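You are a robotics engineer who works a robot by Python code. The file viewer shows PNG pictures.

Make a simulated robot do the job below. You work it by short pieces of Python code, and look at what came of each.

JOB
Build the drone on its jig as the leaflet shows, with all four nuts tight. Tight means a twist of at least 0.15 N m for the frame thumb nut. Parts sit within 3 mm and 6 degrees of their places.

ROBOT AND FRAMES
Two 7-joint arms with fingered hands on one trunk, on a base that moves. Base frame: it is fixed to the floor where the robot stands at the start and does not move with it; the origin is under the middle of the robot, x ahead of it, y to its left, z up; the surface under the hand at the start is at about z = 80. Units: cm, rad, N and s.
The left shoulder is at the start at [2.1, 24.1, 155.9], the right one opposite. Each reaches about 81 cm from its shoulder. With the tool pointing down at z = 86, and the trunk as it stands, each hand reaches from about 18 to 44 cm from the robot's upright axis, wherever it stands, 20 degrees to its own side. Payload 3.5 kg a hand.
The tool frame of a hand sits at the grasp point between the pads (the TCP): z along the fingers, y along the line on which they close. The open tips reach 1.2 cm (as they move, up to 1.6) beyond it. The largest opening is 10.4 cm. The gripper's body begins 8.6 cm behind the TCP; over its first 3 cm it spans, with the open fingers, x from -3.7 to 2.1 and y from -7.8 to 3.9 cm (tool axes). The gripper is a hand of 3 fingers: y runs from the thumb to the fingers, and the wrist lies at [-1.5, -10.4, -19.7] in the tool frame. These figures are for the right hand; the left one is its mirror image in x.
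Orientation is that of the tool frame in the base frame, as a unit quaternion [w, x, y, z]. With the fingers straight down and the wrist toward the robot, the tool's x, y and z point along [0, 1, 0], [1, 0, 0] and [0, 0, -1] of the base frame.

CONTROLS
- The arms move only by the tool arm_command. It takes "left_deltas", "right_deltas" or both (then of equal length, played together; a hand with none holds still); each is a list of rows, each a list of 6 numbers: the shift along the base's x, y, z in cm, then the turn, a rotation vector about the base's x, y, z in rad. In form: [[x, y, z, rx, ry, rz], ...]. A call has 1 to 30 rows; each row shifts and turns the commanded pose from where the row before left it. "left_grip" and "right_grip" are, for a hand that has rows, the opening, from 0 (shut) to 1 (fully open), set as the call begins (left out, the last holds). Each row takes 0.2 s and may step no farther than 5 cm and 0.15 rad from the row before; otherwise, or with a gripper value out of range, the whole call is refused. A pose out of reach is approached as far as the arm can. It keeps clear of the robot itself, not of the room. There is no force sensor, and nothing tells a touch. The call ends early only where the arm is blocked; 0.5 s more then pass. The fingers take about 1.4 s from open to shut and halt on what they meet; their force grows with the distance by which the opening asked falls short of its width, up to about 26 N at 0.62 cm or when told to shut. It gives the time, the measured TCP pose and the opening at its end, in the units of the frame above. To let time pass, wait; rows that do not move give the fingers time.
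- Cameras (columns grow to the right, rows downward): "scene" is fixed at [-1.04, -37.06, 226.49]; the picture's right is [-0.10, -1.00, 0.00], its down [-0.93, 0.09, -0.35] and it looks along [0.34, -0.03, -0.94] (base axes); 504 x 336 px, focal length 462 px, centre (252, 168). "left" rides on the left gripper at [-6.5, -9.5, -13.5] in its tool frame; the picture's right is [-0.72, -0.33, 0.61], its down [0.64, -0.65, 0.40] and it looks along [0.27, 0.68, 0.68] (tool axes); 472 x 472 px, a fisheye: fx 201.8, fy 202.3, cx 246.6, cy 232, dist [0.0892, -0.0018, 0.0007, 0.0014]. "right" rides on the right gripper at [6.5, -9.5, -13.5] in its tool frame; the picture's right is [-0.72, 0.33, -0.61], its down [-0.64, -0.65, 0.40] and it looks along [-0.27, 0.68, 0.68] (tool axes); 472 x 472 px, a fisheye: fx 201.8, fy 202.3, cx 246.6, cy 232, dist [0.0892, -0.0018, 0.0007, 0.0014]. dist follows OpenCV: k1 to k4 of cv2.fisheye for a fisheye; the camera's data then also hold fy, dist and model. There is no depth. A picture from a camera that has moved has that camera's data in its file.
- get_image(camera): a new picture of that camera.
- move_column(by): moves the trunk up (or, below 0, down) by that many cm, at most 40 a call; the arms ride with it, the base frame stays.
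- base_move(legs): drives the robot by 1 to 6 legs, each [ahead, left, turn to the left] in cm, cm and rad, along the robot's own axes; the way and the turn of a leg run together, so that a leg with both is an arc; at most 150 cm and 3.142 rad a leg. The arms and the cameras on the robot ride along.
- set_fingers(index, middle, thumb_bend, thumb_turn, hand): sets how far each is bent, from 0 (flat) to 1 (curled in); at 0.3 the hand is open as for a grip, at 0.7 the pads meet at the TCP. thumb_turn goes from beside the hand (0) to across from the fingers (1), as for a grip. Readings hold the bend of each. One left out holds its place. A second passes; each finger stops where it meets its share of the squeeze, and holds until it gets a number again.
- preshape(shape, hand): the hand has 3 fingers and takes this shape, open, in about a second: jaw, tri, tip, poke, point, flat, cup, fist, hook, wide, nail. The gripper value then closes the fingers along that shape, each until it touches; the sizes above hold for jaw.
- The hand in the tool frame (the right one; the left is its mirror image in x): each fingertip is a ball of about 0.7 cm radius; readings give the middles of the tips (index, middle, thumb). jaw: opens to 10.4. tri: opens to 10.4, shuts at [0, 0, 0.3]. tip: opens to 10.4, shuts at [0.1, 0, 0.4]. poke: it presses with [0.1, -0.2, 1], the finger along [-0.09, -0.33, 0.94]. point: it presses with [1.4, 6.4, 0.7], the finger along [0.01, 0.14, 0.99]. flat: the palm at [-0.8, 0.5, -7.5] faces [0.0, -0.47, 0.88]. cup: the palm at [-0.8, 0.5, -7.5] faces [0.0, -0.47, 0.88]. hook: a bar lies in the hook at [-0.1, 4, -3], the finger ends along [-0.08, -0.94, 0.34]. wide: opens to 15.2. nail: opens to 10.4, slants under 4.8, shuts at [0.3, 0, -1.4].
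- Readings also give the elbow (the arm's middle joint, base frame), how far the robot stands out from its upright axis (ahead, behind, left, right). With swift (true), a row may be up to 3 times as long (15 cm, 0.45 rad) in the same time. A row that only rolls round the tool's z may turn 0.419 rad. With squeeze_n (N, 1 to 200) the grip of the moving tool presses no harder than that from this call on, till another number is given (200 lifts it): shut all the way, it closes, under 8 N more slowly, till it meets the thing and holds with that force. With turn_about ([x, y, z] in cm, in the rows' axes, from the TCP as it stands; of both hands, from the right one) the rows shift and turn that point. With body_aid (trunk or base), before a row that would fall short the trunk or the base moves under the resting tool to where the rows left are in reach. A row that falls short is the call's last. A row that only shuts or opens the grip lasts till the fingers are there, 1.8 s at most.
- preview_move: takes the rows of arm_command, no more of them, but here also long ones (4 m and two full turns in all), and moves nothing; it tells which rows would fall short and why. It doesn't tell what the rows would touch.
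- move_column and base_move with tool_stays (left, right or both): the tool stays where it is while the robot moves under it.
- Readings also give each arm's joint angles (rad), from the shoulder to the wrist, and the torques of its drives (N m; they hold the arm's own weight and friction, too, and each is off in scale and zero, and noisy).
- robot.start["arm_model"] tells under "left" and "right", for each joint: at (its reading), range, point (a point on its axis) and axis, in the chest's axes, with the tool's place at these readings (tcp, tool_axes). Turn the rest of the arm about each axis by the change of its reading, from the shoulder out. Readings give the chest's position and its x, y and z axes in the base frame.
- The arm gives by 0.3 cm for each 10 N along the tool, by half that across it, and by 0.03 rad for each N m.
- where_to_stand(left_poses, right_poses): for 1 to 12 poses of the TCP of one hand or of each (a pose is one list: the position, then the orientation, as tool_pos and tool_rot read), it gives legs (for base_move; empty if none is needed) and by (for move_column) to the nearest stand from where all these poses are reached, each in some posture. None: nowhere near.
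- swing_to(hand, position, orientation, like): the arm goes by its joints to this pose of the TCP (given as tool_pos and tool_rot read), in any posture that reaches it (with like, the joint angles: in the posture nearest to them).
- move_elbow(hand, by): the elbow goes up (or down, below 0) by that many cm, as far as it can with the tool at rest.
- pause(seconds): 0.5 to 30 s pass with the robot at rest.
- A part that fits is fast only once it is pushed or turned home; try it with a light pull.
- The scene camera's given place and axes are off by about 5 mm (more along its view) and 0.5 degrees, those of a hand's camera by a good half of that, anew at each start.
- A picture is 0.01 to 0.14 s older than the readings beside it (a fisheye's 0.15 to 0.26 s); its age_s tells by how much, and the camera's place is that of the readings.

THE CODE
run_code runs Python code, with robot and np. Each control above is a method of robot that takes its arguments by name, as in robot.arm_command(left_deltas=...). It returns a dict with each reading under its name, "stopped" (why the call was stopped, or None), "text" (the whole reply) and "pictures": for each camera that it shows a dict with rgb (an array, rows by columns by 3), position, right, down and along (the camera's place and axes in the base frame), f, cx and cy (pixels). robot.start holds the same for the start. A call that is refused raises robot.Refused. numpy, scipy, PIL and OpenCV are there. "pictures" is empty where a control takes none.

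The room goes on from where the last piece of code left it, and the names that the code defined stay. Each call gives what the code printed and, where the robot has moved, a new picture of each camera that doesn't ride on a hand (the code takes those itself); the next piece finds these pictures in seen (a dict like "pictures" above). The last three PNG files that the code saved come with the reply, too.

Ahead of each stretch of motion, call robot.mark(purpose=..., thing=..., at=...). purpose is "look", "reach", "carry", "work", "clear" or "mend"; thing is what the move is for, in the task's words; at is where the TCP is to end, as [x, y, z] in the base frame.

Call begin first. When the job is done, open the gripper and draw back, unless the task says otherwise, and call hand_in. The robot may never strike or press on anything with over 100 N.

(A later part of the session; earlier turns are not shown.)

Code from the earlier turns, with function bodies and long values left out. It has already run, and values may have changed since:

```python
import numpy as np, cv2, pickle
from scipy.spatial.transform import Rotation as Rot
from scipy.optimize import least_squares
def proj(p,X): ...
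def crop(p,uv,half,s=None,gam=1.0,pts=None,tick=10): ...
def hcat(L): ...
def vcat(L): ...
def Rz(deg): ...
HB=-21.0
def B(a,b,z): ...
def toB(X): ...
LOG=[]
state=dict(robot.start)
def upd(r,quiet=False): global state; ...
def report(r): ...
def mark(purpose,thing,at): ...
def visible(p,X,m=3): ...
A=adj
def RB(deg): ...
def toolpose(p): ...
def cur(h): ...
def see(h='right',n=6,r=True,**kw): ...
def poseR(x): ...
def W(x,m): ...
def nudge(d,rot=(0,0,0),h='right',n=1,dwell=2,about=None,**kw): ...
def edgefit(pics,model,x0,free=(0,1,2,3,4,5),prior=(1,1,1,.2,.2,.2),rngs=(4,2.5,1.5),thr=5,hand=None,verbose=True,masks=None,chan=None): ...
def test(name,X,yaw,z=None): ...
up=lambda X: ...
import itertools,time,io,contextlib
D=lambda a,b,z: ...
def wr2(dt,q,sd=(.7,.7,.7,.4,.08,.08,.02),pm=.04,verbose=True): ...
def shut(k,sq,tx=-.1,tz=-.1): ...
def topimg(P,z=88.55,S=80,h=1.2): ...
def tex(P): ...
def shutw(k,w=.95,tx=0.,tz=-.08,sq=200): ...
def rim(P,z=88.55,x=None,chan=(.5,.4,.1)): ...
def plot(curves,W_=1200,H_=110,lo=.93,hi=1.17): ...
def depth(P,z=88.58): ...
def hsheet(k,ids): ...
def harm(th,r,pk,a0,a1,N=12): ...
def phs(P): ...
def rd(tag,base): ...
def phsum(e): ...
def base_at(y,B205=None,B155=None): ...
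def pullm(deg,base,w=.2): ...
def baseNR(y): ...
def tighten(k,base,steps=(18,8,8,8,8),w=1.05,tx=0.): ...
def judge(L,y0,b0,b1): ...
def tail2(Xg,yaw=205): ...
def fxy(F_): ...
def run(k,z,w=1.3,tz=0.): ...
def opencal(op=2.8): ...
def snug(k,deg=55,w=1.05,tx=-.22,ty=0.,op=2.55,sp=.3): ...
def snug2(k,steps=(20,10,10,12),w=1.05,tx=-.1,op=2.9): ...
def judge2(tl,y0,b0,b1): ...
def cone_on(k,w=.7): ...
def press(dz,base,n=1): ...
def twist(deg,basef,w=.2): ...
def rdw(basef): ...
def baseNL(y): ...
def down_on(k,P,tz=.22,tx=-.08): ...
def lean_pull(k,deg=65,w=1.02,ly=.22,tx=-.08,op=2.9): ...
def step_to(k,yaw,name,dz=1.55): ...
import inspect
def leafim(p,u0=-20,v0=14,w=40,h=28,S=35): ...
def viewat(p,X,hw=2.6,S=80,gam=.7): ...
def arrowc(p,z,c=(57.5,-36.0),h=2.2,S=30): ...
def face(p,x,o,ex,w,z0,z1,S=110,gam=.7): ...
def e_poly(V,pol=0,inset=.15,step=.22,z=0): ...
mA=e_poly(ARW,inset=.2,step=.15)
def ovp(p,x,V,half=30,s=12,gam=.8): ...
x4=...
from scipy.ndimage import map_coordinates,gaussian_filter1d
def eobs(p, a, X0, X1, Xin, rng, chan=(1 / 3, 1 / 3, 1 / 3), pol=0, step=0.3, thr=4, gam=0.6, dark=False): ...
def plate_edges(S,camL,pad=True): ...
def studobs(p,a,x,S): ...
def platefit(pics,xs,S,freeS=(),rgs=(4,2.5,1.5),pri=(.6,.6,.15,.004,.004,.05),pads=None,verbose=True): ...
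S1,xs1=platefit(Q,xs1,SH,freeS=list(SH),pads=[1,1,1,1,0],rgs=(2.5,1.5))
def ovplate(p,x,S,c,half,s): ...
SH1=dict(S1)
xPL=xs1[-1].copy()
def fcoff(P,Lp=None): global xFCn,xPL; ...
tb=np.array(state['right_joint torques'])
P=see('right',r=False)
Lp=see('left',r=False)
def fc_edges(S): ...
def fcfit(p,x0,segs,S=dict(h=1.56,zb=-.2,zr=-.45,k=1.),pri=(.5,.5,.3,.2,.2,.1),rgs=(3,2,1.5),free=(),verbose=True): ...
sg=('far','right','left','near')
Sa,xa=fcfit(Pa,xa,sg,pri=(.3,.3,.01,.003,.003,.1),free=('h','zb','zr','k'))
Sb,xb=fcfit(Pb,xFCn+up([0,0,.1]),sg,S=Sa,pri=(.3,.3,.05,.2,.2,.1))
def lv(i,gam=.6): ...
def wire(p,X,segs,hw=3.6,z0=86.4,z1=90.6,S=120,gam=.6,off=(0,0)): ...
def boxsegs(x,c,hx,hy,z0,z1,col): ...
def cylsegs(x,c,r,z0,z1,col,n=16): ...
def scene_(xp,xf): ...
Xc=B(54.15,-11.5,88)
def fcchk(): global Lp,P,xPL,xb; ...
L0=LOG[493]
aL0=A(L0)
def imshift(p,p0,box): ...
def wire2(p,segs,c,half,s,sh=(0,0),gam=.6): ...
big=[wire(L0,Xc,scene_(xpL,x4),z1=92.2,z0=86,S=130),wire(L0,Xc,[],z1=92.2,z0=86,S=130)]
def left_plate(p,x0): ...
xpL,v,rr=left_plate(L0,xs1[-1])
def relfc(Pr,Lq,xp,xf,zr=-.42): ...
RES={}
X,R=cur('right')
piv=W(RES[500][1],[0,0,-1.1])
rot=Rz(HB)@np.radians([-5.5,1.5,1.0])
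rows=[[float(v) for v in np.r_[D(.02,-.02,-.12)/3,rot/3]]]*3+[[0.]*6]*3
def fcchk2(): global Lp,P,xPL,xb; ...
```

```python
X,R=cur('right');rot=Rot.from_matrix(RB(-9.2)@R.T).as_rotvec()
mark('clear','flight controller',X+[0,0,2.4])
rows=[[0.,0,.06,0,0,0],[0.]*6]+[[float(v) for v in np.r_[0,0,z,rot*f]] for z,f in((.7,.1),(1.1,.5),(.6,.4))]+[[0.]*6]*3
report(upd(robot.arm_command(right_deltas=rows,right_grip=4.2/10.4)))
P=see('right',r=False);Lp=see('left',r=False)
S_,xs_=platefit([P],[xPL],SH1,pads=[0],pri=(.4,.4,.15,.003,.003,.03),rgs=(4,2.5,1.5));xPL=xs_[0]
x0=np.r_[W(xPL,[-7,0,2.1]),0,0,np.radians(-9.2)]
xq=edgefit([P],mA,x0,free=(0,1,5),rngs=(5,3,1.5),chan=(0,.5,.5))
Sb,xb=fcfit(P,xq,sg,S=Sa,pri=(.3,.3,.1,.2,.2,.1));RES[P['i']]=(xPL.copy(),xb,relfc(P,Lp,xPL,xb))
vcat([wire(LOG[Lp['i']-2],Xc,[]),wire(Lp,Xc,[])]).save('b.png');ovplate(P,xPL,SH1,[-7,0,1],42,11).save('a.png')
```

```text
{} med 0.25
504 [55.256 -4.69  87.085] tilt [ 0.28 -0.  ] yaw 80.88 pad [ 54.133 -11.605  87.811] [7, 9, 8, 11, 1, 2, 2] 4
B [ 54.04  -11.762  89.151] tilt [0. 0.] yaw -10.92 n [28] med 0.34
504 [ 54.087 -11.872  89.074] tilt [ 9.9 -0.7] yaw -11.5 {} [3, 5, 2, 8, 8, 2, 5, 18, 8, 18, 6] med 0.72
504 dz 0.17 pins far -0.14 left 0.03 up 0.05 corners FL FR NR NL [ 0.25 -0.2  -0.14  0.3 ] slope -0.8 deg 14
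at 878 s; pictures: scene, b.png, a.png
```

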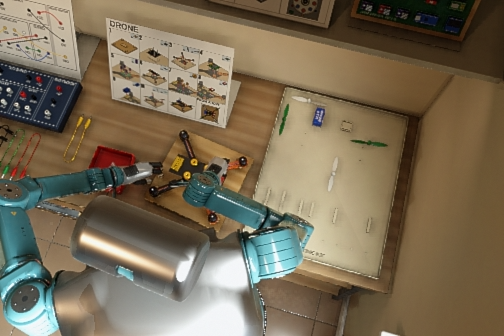

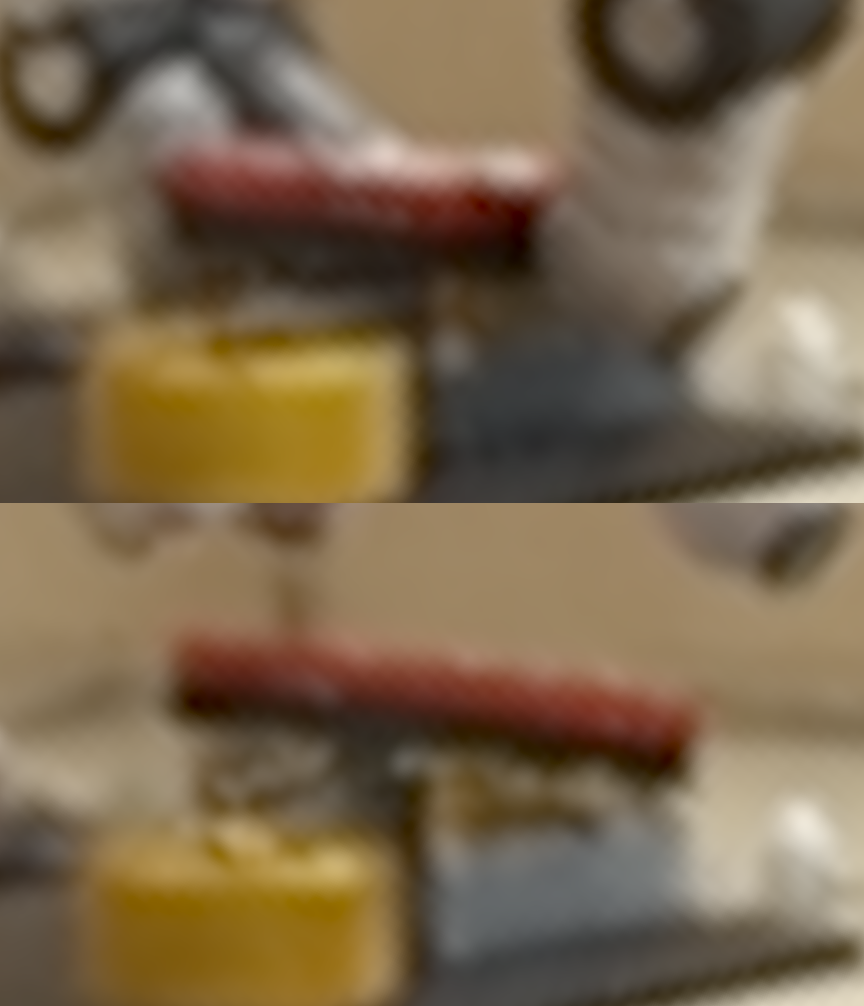

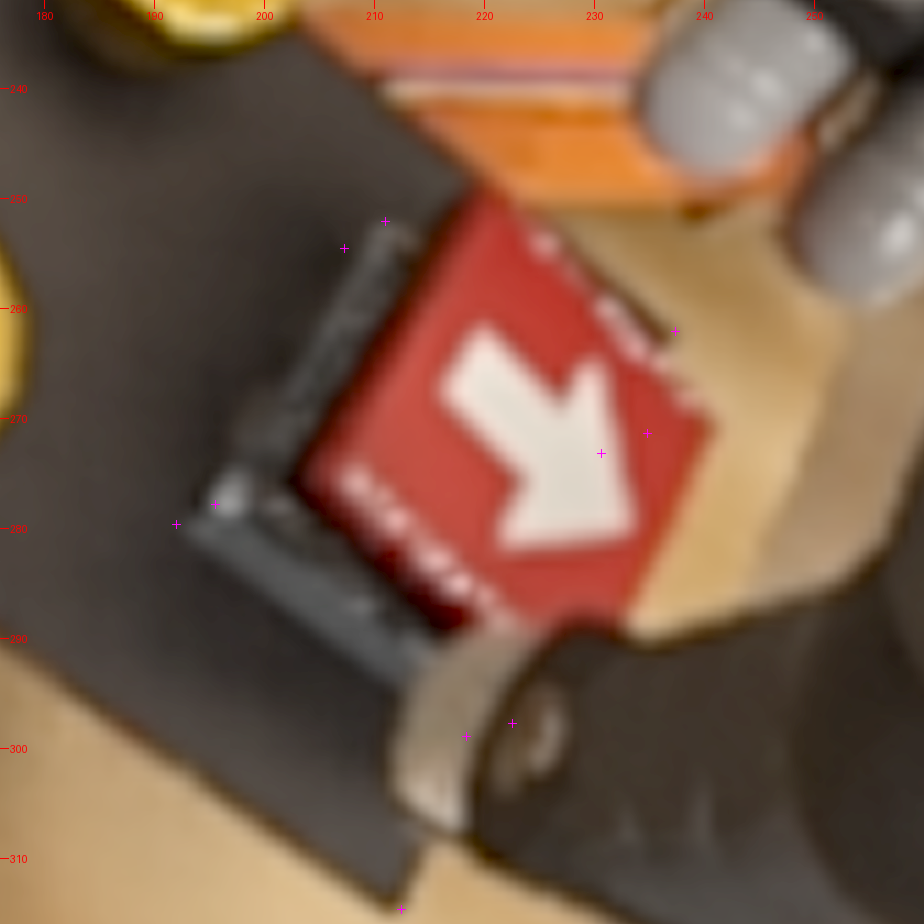

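```python
X,R=cur('right');tgt=W(xPL,[-7+.05,0,0])
mark('work','flight controller',np.r_[tgt[:2],89.6])
d=tgt-X;d[2]=-.3;print(toB(d))
rows=[[0.]*6]*2+[[float(v) for v in np.r_[d/2,0,0,0]]]*2+[[0.]*6]*3
report(upd(robot.arm_command(right_deltas=rows,right_grip=0.,squeeze_n=12)))
P=see('right',r=False);Lp=see('left',r=False);print(state['right_fingertips'],state['right_width'])
S_,xs_=platefit([P],[xPL],SH1,pads=[0],pri=(.4,.4,.15,.003,.003,.03),rgs=(4,2.5,1.5));xPL=xs_[0]
X,R=cur('right');print('tips rel pad',[toB(X+R@np.array(t)-W(xPL,[-7,0,.76])).round(2) for t in state['right_fingertips']])
wire(Lp,Xc,[],z1=92).save('b.png');ovplate(P,xPL,SH1,[-7,0,1],42,11).save('a.png')
```

```text
[ 0.263  0.317 -0.3  ]
[[0.89, 0.08, 0.27], [-0.95, 0.28, 0.42], [-0.08, -0.54, 0.28]] 0.0
{} med 0.17
506 [55.34  -4.653 87.204] tilt [ 0.27 -0.01] yaw 80.89 pad [ 54.219 -11.568  87.931] [3, 9, 8, 11, 0, 3, 2] 4
tips rel pad [array([0.24, 0.98, 2.73]), array([ 0.15, -0.87,  2.59]), array([-0.52,  0.12,  2.73])]
at 882 s; pictures: scene, b.png, a.png
```

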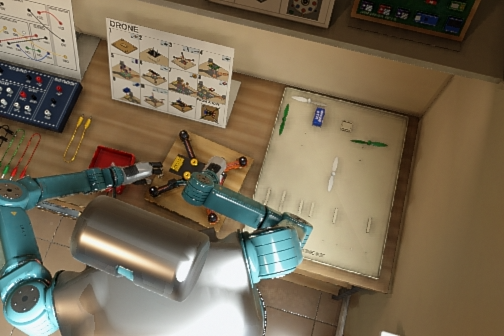

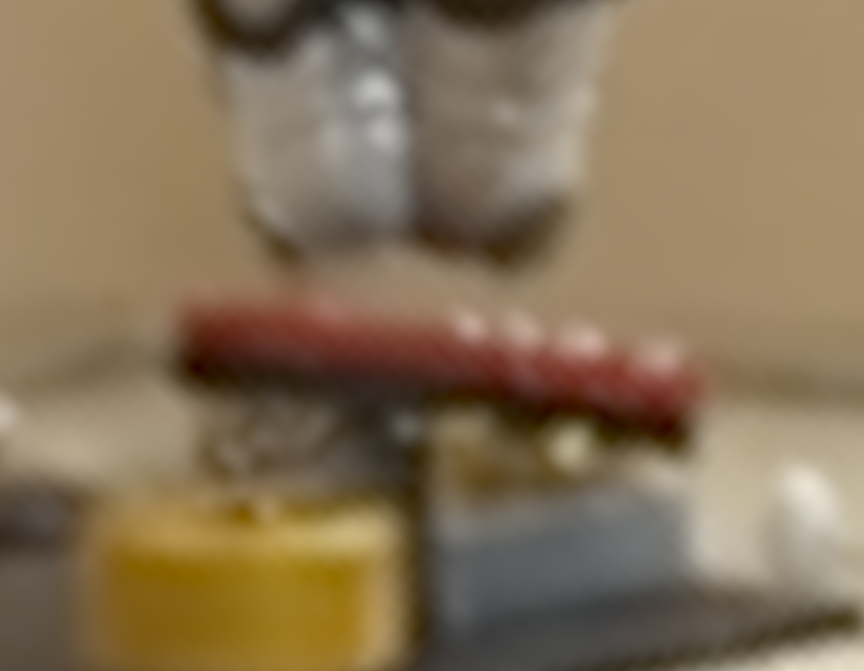

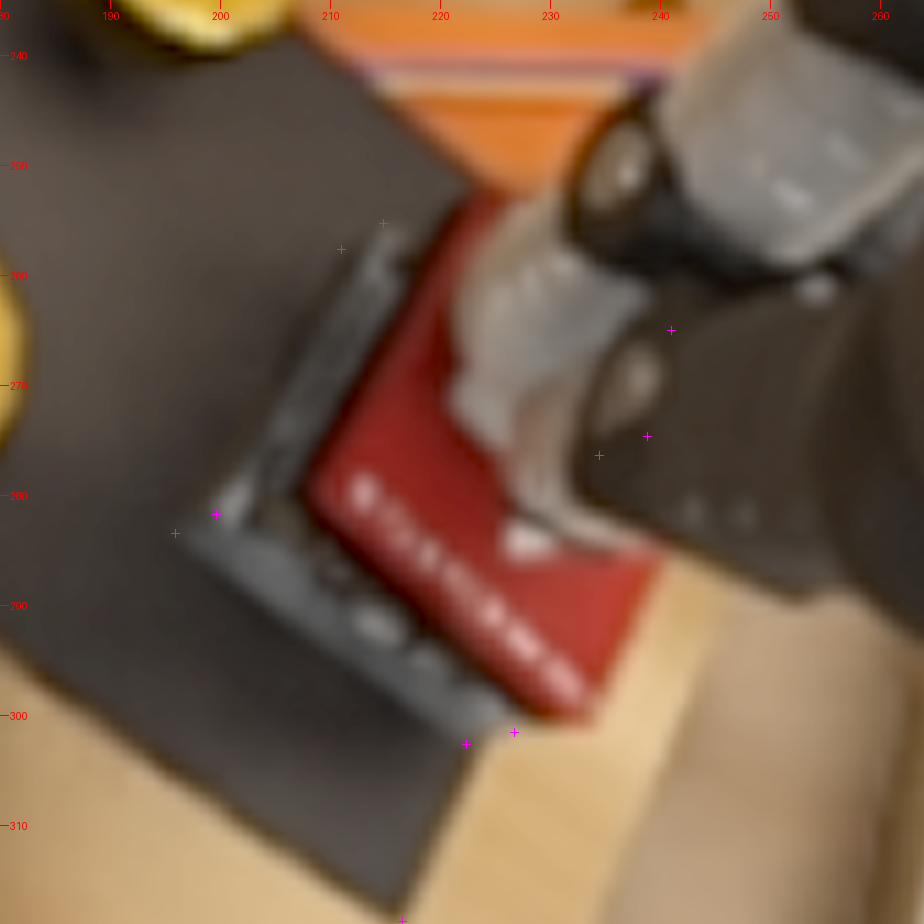

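```python
tb=np.array(state['right_joint torques'])
rot=Rz(HB)@np.radians([-4.5,0,0])
rows=[[float(v) for v in np.r_[D(0,-.15,-.3),rot]],[float(v) for v in np.r_[D(0,0,-.2),0,0,0]],[float(v) for v in np.r_[D(.04,.08,-.15),0,0,0]],[float(v) for v in np.r_[D(.04,.08,-.15),0,0,0]],[0,0,-.15,0,0,0]]+[[0.]*6]*3
report(upd(robot.arm_command(right_deltas=rows,turn_about=[0,0,-1.0])))
def presschk():
    global P,Lp,xPL
    P=see('right',r=False);Lp=see('left',r=False)
    S_,xs_=platefit([P],[xPL],SH1,pads=[0],pri=(.4,.4,.15,.003,.003,.03),rgs=(4,2.5,1.5));xPL=xs_[0]
    X,R=cur('right');print('tips rel pad',[toB(X+R@np.array(t)-W(xPL,[-7,0,.76])).round(2) for t in state['right_fingertips']])
    wr2(np.array(state['right_joint torques'])-tb,state['right_joint angles'])
    vcat([wire(LOG[Lp['i']-2],Xc,[]),wire(Lp,Xc,[])]).save('b.png');ovplate(P,xPL,SH1,[-7,0,1],42,11).save('a.png')
presschk()
```

```text
{} med 0.18
508 [55.296 -4.589 87.119] tilt [ 0.2  -0.01] yaw 80.86 pad [ 54.171 -11.503  87.855] [5, 8, 8, 11, 0, 3, 2] 3
tips rel pad [array([0.09, 0.99, 2.05]), array([ 0.16, -0.84,  2.05]), array([-0.68, -0.03,  1.94])]
F [ 2.9  1.6 -6.6] M [-0.    -0.004  0.005] sdMz 0.037 res [-0.47 -0.17 -0.48  0.02 -0.02  0.   -0.  ]
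at 886 s; pictures: scene, b.png, a.png
```

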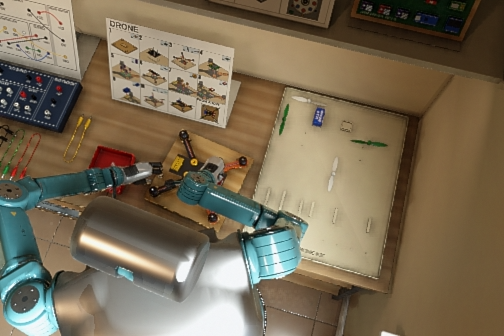

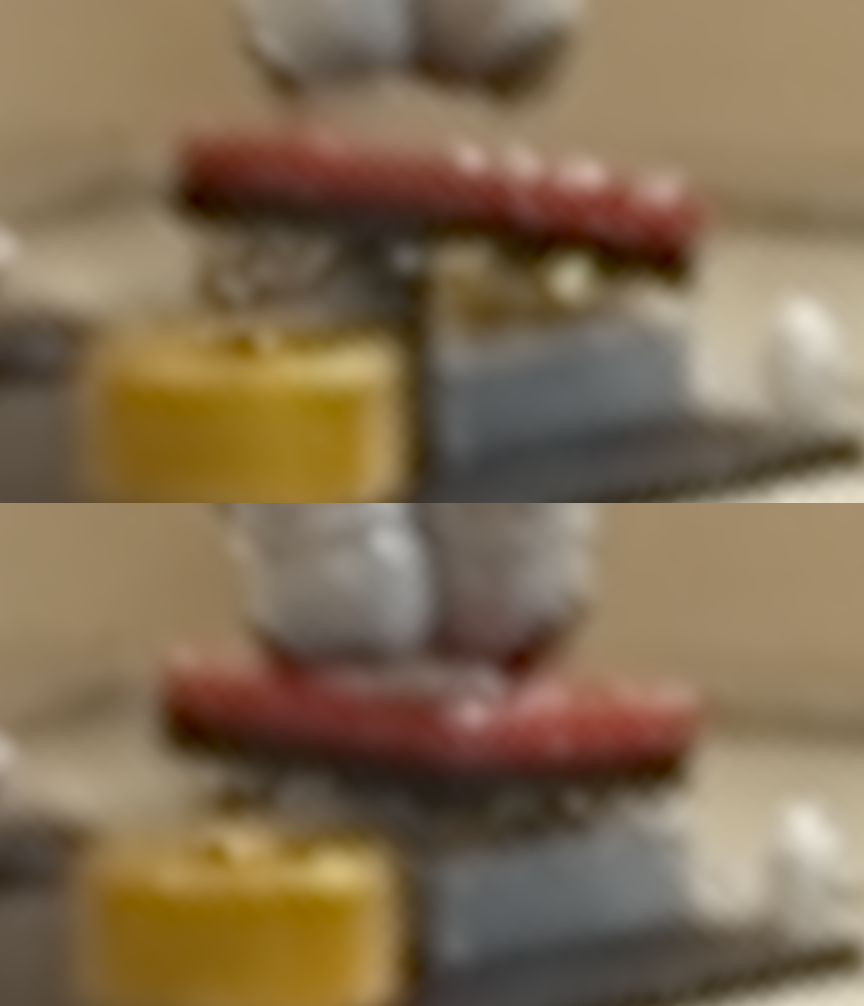

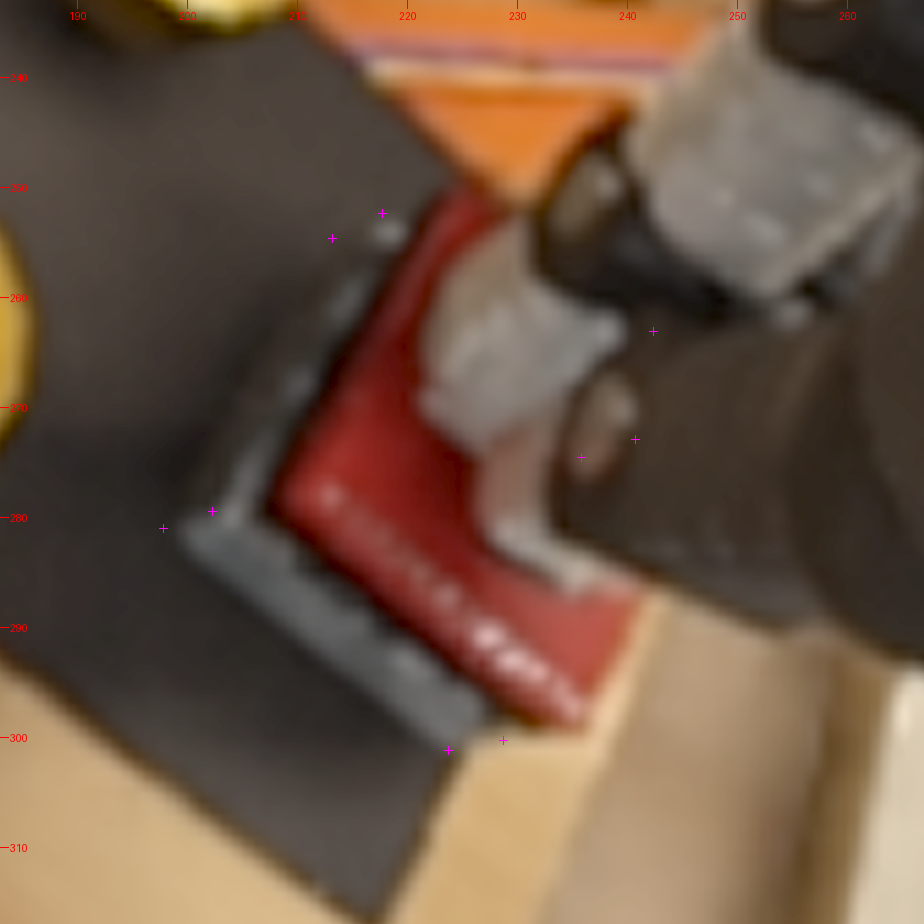

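```python
rot=Rz(HB)@np.radians([0,4.5,0])
rows=[[float(v) for v in np.r_[D(.06,0,-.08),rot/2]]]*2+[[0,0,-.15,0,0,0]]*2+[[0.]*6]*3
report(upd(robot.arm_command(right_deltas=rows,turn_about=[0,0,-1.0])))
presschk()
```

```text
{} med 0.25
510 [55.298 -4.624 87.149] tilt [0.22 0.08] yaw 80.88 pad [ 54.177 -11.538  87.885] [6, 8, 8, 11, 2, 4, 2] 4
tips rel pad [array([0.19, 0.86, 1.66]), array([ 0.36, -0.75,  1.66]), array([-0.41,  0.17,  1.89])]
F [ 1.7  1.  -7.9] M [-0.004 -0.004 -0.052] sdMz 0.034 res [ 0.   -0.14 -0.49 -0.04 -0.01 -0.    0.  ]
at 888 s; pictures: scene, b.png, a.png
```

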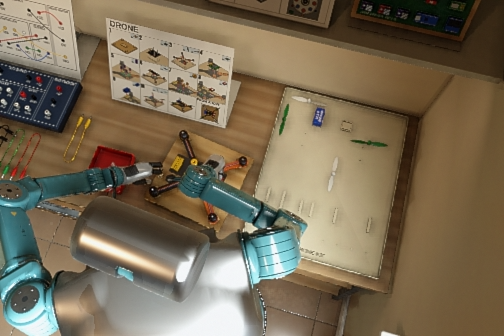

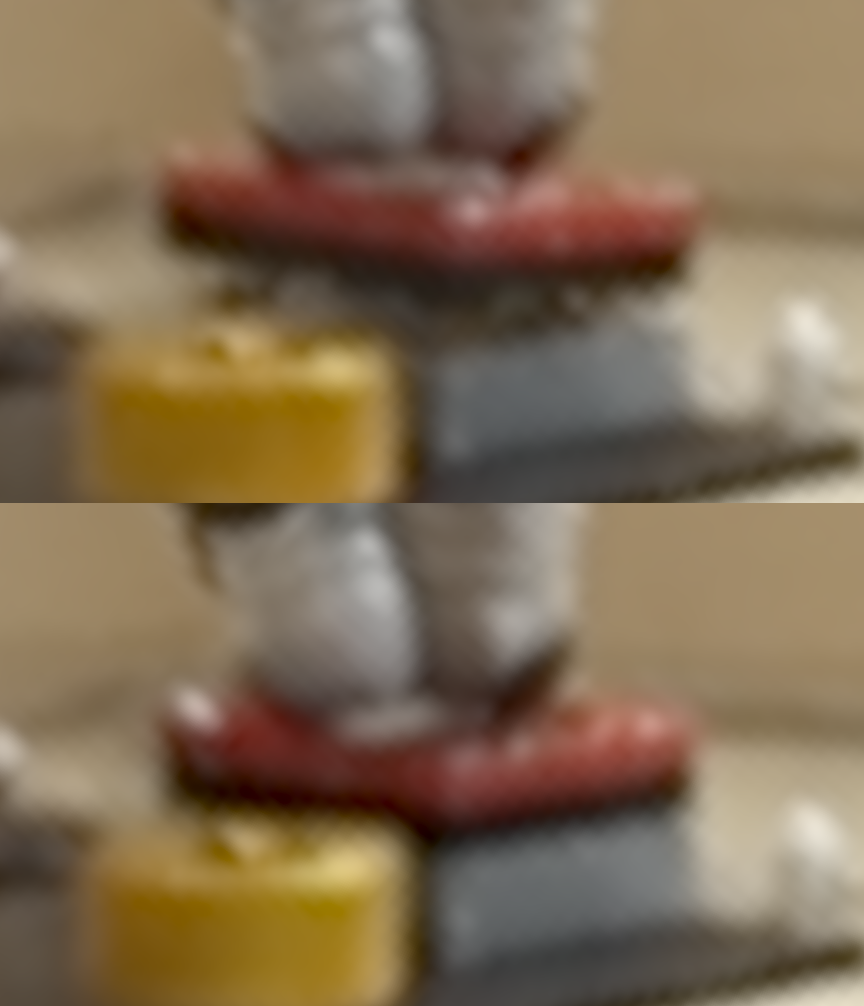

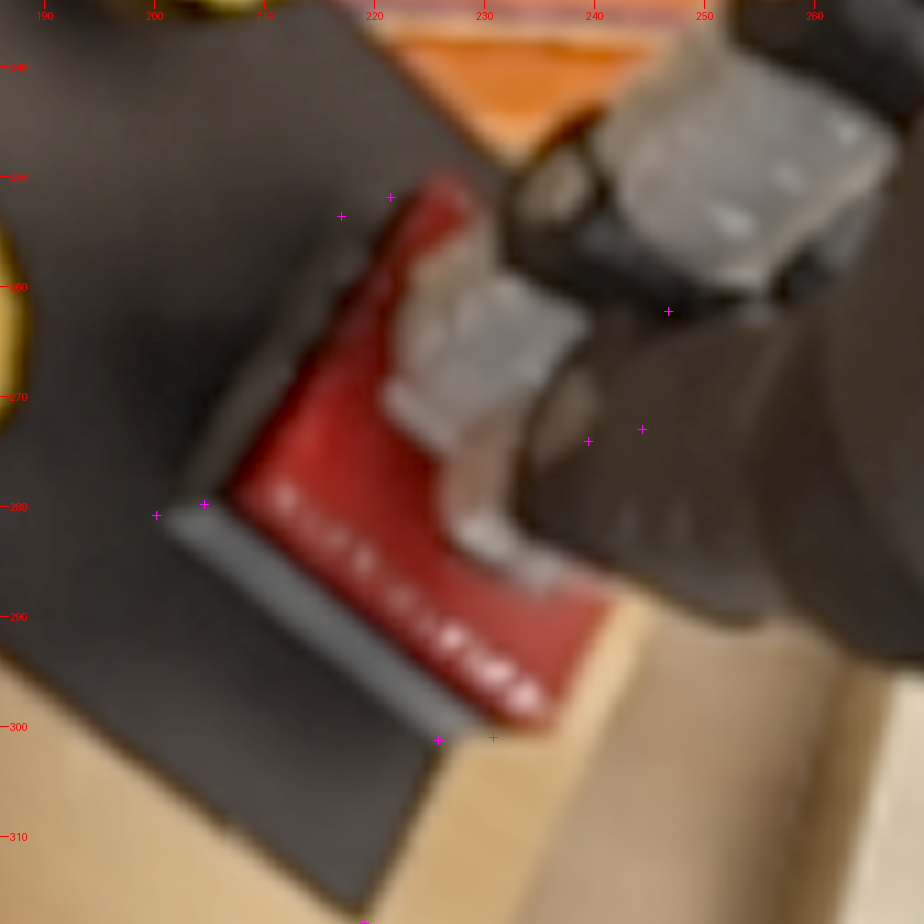

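```python
rot=Rz(HB)@np.radians([0,-2.5,0])
rows=[[float(v) for v in np.r_[D(0,0,-.25),rot]],[0,0,-.25,0,0,0],[0,0,-.15,0,0,0]]+[[0.]*6]*3
report(upd(robot.arm_command(right_deltas=rows,turn_about=[0,0,-1.0])))
presschk()
```

```text
{} med 0.27
512 [55.345 -4.526 87.304] tilt [0.25 0.05] yaw 80.89 pad [ 54.225 -11.442  88.035] [8, 8, 8, 11, 2, 4, 2] 4
tips rel pad [array([0.16, 0.99, 1.62]), array([ 0.32, -0.62,  1.62]), array([-0.43,  0.13,  1.74])]
F [  3.6   1.5 -21.1] M [ 0.004 -0.011 -0.028] sdMz 0.035 res [-1.92  0.61 -0.86  0.48 -0.05  0.03  0.  ]
at 890 s; pictures: scene, b.png, a.png
```

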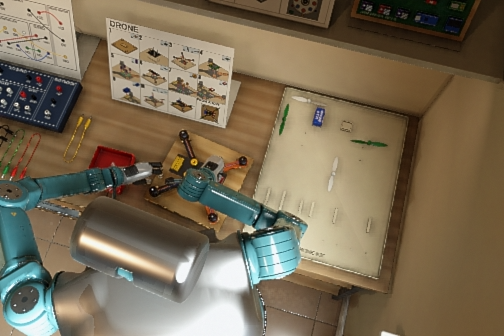

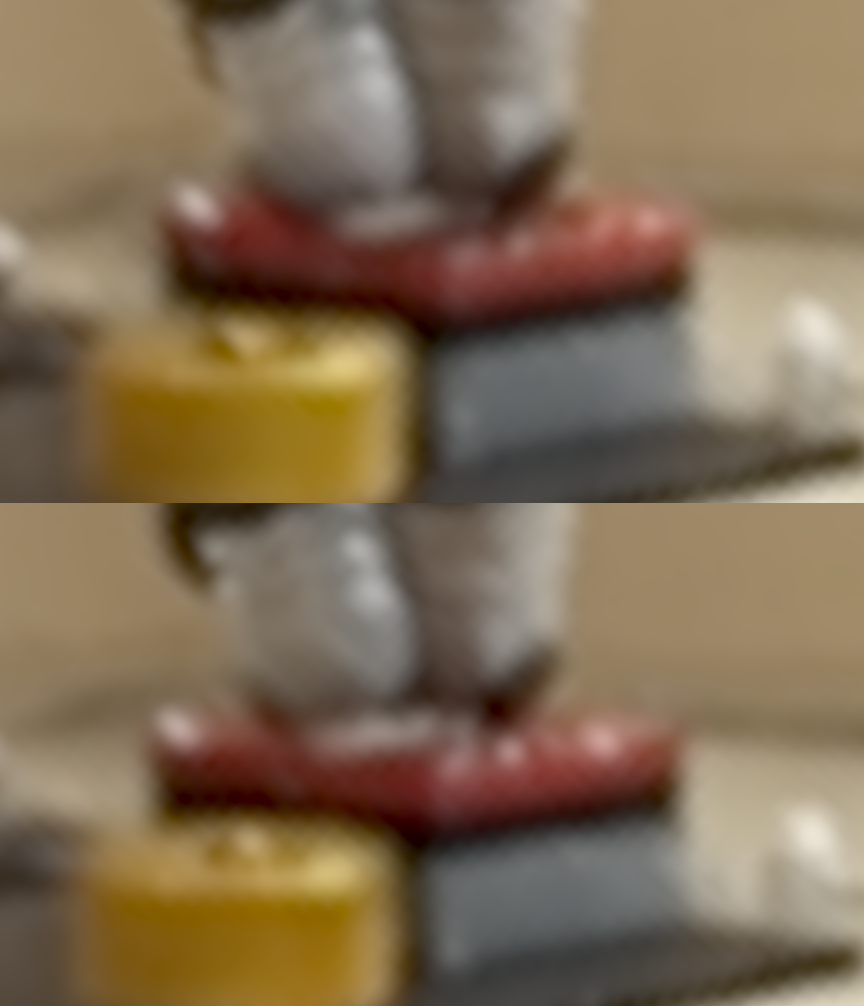

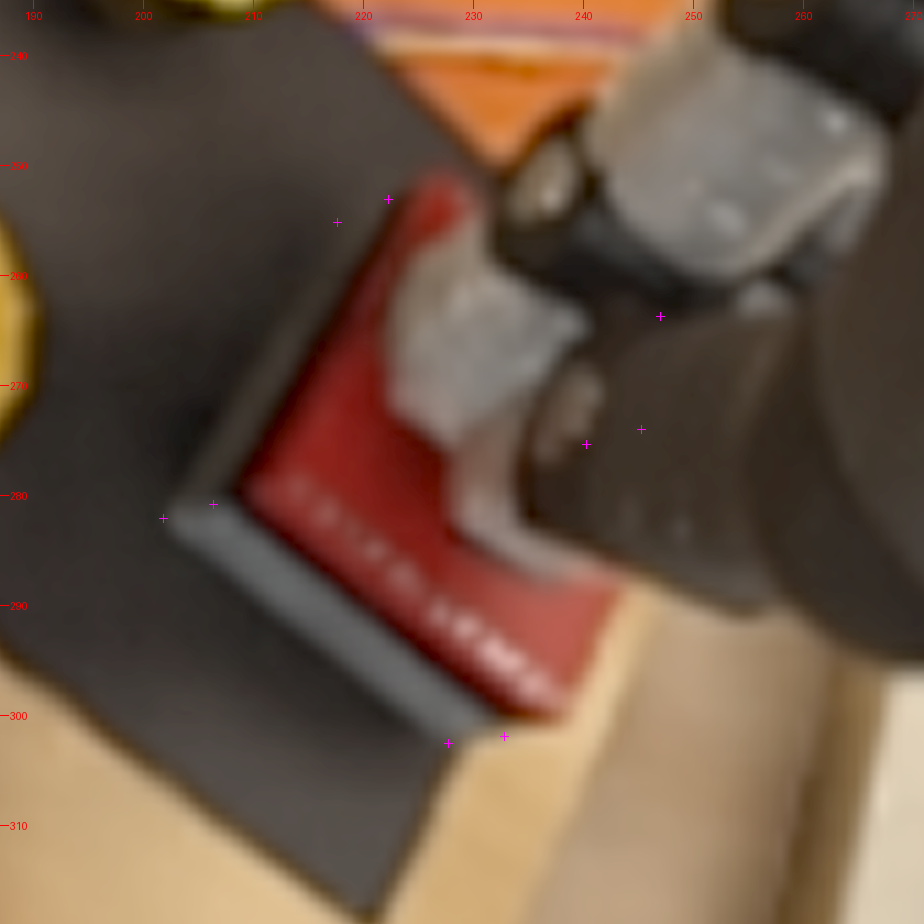

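```python
tg=B(87,-37.5,82.5)
L=[]
for p in LOG:
    if p['cam']=='scene':continue
    a=A(p)
    if visible(a,np.array([tg+B(i*3,j*2,0) for i in(-1,0,1) for j in(-1,0,1)])):
        d=toB(a['position']-tg);L.append((round(float(np.linalg.norm(d)),1),p['i'],p['cam'][0],round(float(np.degrees(np.arctan2(d[2],np.hypot(d[0],d[1]))))),round(float(np.degrees(np.arctan2(d[1],d[0]))))))
L.sort();print(L[:40])
ids=[l[1] for l in L[:24:3]]
ims=[viewat(LOG[i],tg,hw=5,S=42) for i in ids]
vcat([hcat(ims[:4]),hcat(ims[4:])]).save('a.png')
tgs=W(xPL,[7.25,0,.8])
ims=[viewat(LOG[i],tgs,hw=3.2,S=65) for i in (492,494,500,504,506,493,495,507)]
vcat([hcat(ims[:4]),hcat(ims[4:])]).save('b.png')
```

```text
[(14.7, 92, 'r', 54, -129), (15.7, 91, 'r', 57, -129), (15.7, 93, 'r', 57, -128), (18.8, 37, 'r', 40, 96), (19.9, 425, 'r', 37, -156), (20.7, 426, 'r', 40, -156), (20.8, 38, 'r', 46, 96), (21.6, 36, 'r', 48, 94), (21.8, 424, 'r', 41, -157), (22.6, 90, 'r', 59, -142), (23.8, 129, 'r', 32, -158), (24.5, 131, 'r', 36, -158), (25.0, 128, 'r', 37, -160), (32.8, 22, 'r', 33, 172), (33.4, 26, 'r', 28, 178), (33.4, 27, 'r', 28, 178), (33.7, 18, 'r', 26, -179), (33.7, 19, 'r', 26, -179), (35.5, 16, 'r', 31, -180), (35.7, 13, 'r', 31, 180), (35.8, 15, 'r', 31, 180), (40.6, 491, 'r', 18, 168), (40.7, 490, 'r', 18, 167), (41.7, 489, 'r', 21, 168), (43.1, 180, 'r', 33, -177), (43.2, 47, 'r', 20, 145), (43.7, 45, 'r', 22, 145), (44.8, 43, 'r', 25, 145), (45.1, 39, 'r', 27, 145), (45.2, 41, 'r', 26, 145), (45.2, 166, 'r', 16, -164), (45.4, 167, 'r', 17, -164), (45.6, 49, 'r', 27, 145), (45.6, 164, 'r', 18, -164), (50.7, 136, 'r', 19, 144), (51.6, 134, 'r', 22, 144), (52.3, 132, 'r', 24, 144), (52.6, 4, 'r', 53, -180), (54.2, 314, 'r', 13, -157), (54.3, 246, 'r', 15, -162)]
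at 890 s; pictures: a.png, b.png
```

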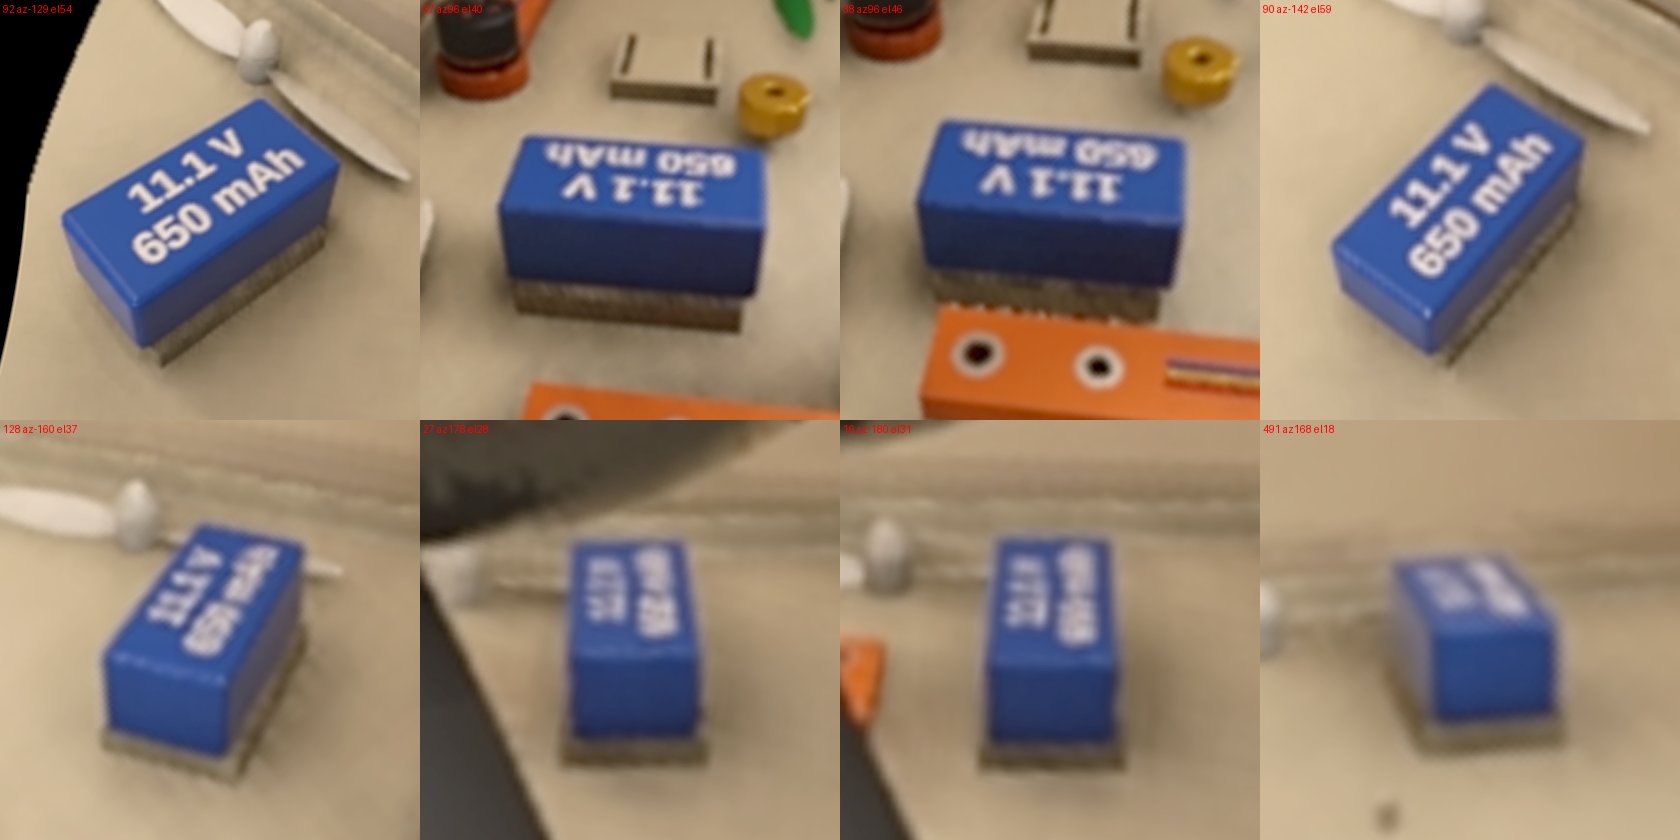

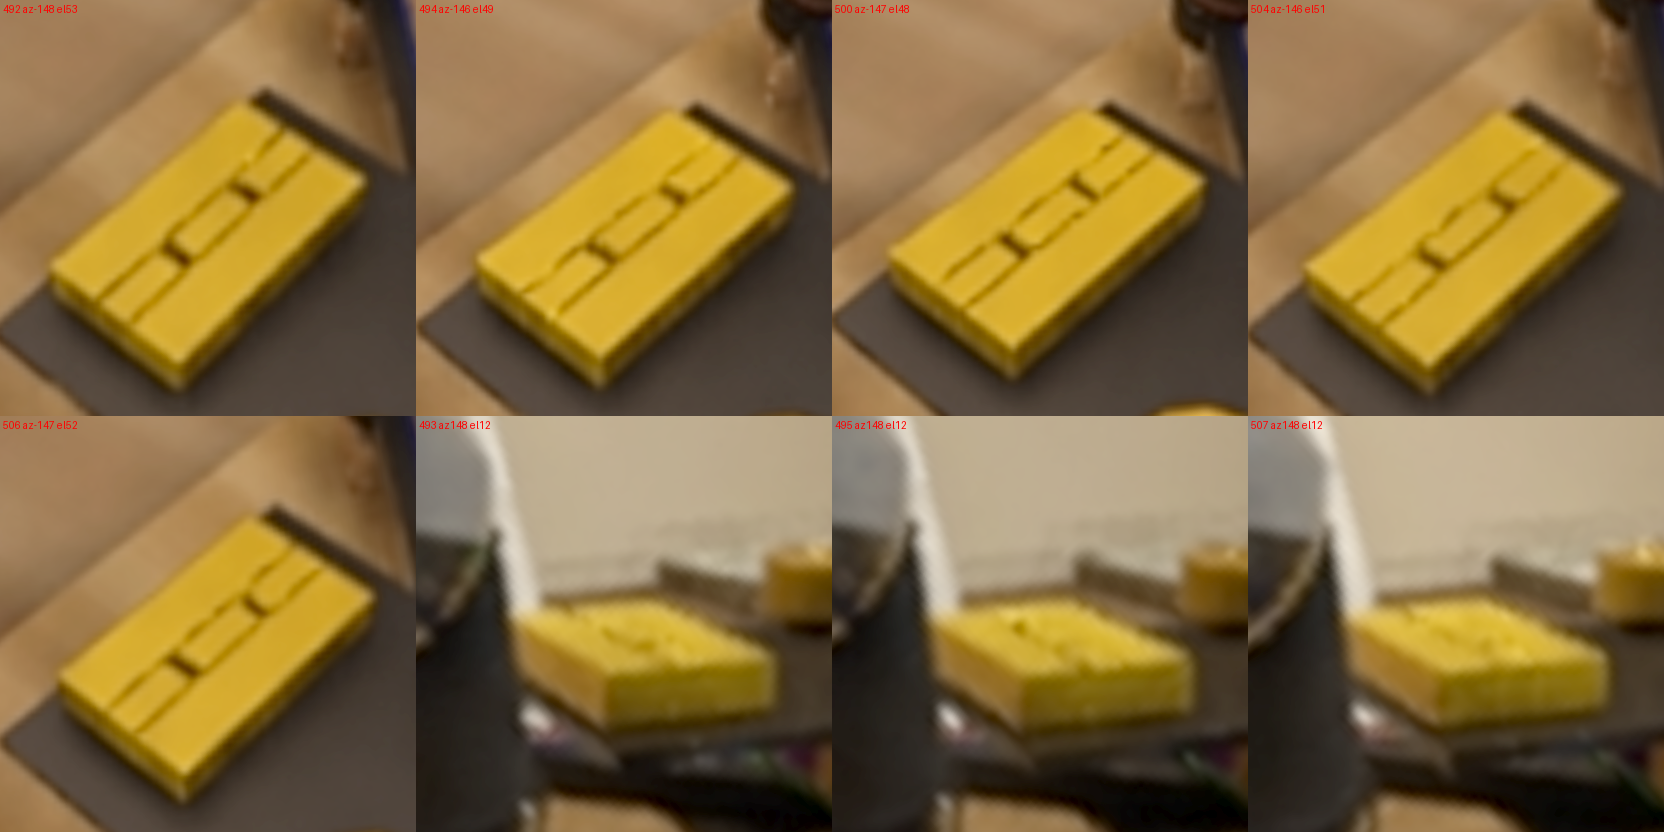

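```python
def box_edges(S,camL,face=True):
    hx,hy,H=S['hx'],S['hy'],S['H'];E=[];ch=(-.6,-.2,.8)
    vx=[s for s in(-1,1) if camL[0]*s>hx];vy=[s for s in(-1,1) if camL[1]*s>hy]
    for s in(-1,1):
        z=-H if s in vx else 0;E.append(((s*hx,-hy+.3,z),(s*hx,hy-.3,z),(0,0,z) if z==0 else(s*hx,0,0),1,ch))
        z=-H if s in vy else 0;E.append(((-hx+.3,s*hy,z),(hx-.3,s*hy,z),(0,0,z) if z==0 else(0,s*hy,0),1,ch))
    for i in(-1,1):
        for j in(-1,1):
            if (i in vx)!=(j in vy):E.append(((i*hx,j*hy,-.3),(i*hx,j*hy,-H+.3),(0,0,-1),1,ch))
    return E
def genfit(pics,x0,S0,edges,freeS={},pri=(1,1,1,1e-4,1e-4,.2),flo=0.,rgs=(5,3,1.5),thr=4,gam=1,skip=None,verbose=True,step=.3):
    AA=[A(p) for p in pics];cam=[(a['position']-x0[:3])@poseR(x0) for a in AA];nS=len(freeS)
    def un(v):
        S=dict(S0)
        for k,n in enumerate(freeS):S[n]=S0[n]+v[6+k]*freeS[n]
        x=x0+v[:6]*np.array(pri)
        return S,x,[x+up(v[6+nS+3*i:9+nS+3*i]*flo) if flo else x for i in range(len(pics))]
    v=np.zeros(6+nS+(3*len(pics) if flo else 0))
    for rg in rgs:
        S,x,xs=un(v);O=[[eobs(p,a,W(xi,e[0]),W(xi,e[1]),W(xi,e[2]),rg,e[4],e[3],thr=thr,gam=gam,step=step) for e in edges(S,c)] for p,a,xi,c in zip(pics,AA,xs,cam)]
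        if skip:O=[[o[~skip(p,o[:,1:3])] if len(o) else o for o in Oi] for p,Oi in zip(pics,O)]
        def res(v):
            S,x,xs=un(v);r=np.concatenate([((proj(a,W(xi,np.array(e[0])+o[:,:1]*(np.array(e[1])-np.array(e[0]))))-o[:,1:3])*o[:,3:]).sum(1)/.4 for a,xi,c,Oi in zip(AA,xs,cam,O) for e,o in zip(edges(S,c),Oi) if len(o)])
            c=max(1,rg/1.5);return np.r_[v,np.sign(r)*c*np.sqrt(np.log1p((r/c)**2))]
        s=least_squares(res,v);v=s.x
    S,x,xs=un(v)
    if verbose:print([p['i'] for p in pics],toB(x[:3]),'tilt',np.degrees(toB(x[3:5])).round(1),'yaw %.1f'%np.degrees(x[5]),{k:round(float(S[k]),2) for k in freeS},[[len(o) for o in Oi] for Oi in O],'med %.2f'%np.median(abs(s.fun[len(v):])))
    return S,x,xs
def drawE(p,x,S,edges,c=None,half=50,s=8,gam=.7,extra=()):
    a=A(p);cam=(a['position']-x[:3])@poseR(x);pts=[proj(a,W(x,np.array(e[0])+t*(np.array(e[1])-np.array(e[0])))) for e in edges(S,cam) for t in(0,.5,1)]+[proj(a,q) for q in extra]
    return crop(a,proj(a,x[:3] if c is None else c),half,s=s,gam=gam,pts=pts)
SB=dict(hx=3.,hy=1.5,H=2.4);xB=np.r_[B(87,-37.5,83.6),0,0,0]
bp=[LOG[i] for i in(92,91,37,38,425,129,90)]
SB,xB,_=genfit(bp,xB,SB,box_edges,freeS=dict(hx=.3,hy=.3,H=.3),flo=.06)
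hcat([drawE(p,xB,SB,box_edges,half=55,s=5) for p in bp[0:5:2]]).save('a.png')
def ysock(S,camL):
    hx,hy,H=S['hx'],S['hy'],S['H'];E=box_edges(S,camL);return [(e[0],e[1],e[2],1,(.5,.5,-1)) for e in E]
SY=dict(hx=1.4,hy=2.35,H=.8);xY=np.r_[W(RES[504][0],[7.25,0,.8]),0,0,RES[504][0][5]]
for i in(504,492,494):
    xp=RES[i][0];SY1,x,_=genfit([LOG[i]],np.r_[W(xp,[7.25,0,.8]),0,0,xp[5]],SY,ysock,freeS=dict(hx=.2,hy=.2,H=.02),pri=(.3,.3,.001,1e-4,1e-4,.02),rgs=(3,2,1.5));print(((x[:3]-xp[:3])@poseR(xp)).round(2))
for yw in(0,-2,88,-92):test('bat',B(87,-37.5,83.2),yw)
for yw in(-9,81,171):test('sock',W(xPL,[7.25,0,2.8]),yw)
print(robot.start['arm_model']['right'].keys() if isinstance(robot.start['arm_model']['right'],dict) else '');print([j['range'] for j in robot.start['arm_model']['right']['joints']] if 'joints' in robot.start['arm_model']['right'] else robot.start['arm_model']['right'])
```

```text
[92, 91, 37, 38, 425, 129, 90] [ 86.879 -37.511  83.631] tilt [-0.  0.] yaw -0.6 {'hx': 2.91, 'hy': 1.4, 'H': 2.24} [[8, 18, 8, 18, 6, 6], [8, 18, 8, 18, 6, 6], [8, 18, 8, 18, 6, 6], [8, 18, 8, 18, 6, 6], [8, 18, 8, 18, 6, 5], [8, 18, 8, 18, 6, 5], [8, 18, 8, 18, 6, 6]] med 0.28
[504] [56.454  2.526 87.92 ] tilt [ 0. -0.] yaw 80.8 {'hx': 1.13, 'hy': 2.19, 'H': 0.8} [[13, 6, 13, 6, 2, 2]] med 0.13
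[ 7.32 -0.04  0.8 ]
[492] [56.411  2.626 88.035] tilt [ 0. -0.] yaw 80.8 {'hx': 1.15, 'hy': 2.19, 'H': 0.8} [[13, 6, 13, 6, 1, 2]] med 0.12
[ 7.3  -0.04  0.8 ]
[494] [56.482  2.407 88.031] tilt [ 0. -0.] yaw 80.7 {'hx': 1.22, 'hy': 2.19, 'H': 0.8} [[0, 7, 13, 7, 2, 2]] med 0.12
[ 7.23 -0.02  0.8 ]
bat 0 err 0.0 [ 0.6  0.8 -0.5  0.9  0.6 -0.7  0.5] [ 51. -46. 112.]
bat -2 err 0.0 [ 0.6  0.8 -0.5  0.9  0.6 -0.7  0.6] [ 51. -46. 112.]
bat 88 err 10.6 [ 0.7  0.7  0.   0.7  1.2 -1.3 -1.7] [ 52. -43. 112.]
bat -92 err 7.1 [ 0.8  0.3  0.3  0.7 -0.6 -1.5  1.8] [ 53. -31. 111.]
sock -9 err 0.0 [ 0.5 -0.  -0.9  1.6 -0.3 -1.8  1.4] [ 41. -24. 104.]
sock 81 err 0.0 [ 0.8  0.5 -1.1  1.7  0.8 -1.   0.1] [ 52. -36. 110.]
sock 171 err 0.0 [ 1.2  0.1 -1.4  0.8  1.8 -1.5 -1.9] [ 54. -21. 117.]
dict_keys(['at', 'range', 'point', 'axis', 'slides', 'tcp', 'tool_axes'])
{'at': [-0.45763, 0.89623, 0.1398, 1.83713, 0.7655, -0.7484, 0.17837], 'range': [[-1.15192, 2.96706], [-0.40143, 2.56563], [-2.56563, 2.56563], [0.03491, 2.51327], [-2.86234, 2.86234], [-2.00713, 2.00713], [-3.00197, 3.00197]], 'point': [[2.0, -17.35, 0.0], [2.0, -24.05, 0.0], [-0.5, -31.12, -5.07], [-3.63, -47.86, -17.87], [5.01, -49.01, -21.29], [23.48, -46.7, -24.71], [26.8, -46.7, -29.1]], 'axis': [[0.0, -1.0, 0.0], [-0.8971, 0.0, 0.4419], [-0.276, -0.781, -0.5602], [0.2168, -0.6184, 0.7554], [0.976, 0.1216, -0.1805], [0.1426, -0.9839, 0.1082], [0.6034, -0.0002, -0.7975]], 'slides': [False, False, False, False, False, False, False], 'tcp': [33.96, -45.2, -44.42], 'tool_axes': [[-0.0011, 1.0, -0.0011], [1.0, 0.0011, 0.0019], [0.0019, -0.0011, -1.0]]}
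at 890 s; pictures: a.png
```

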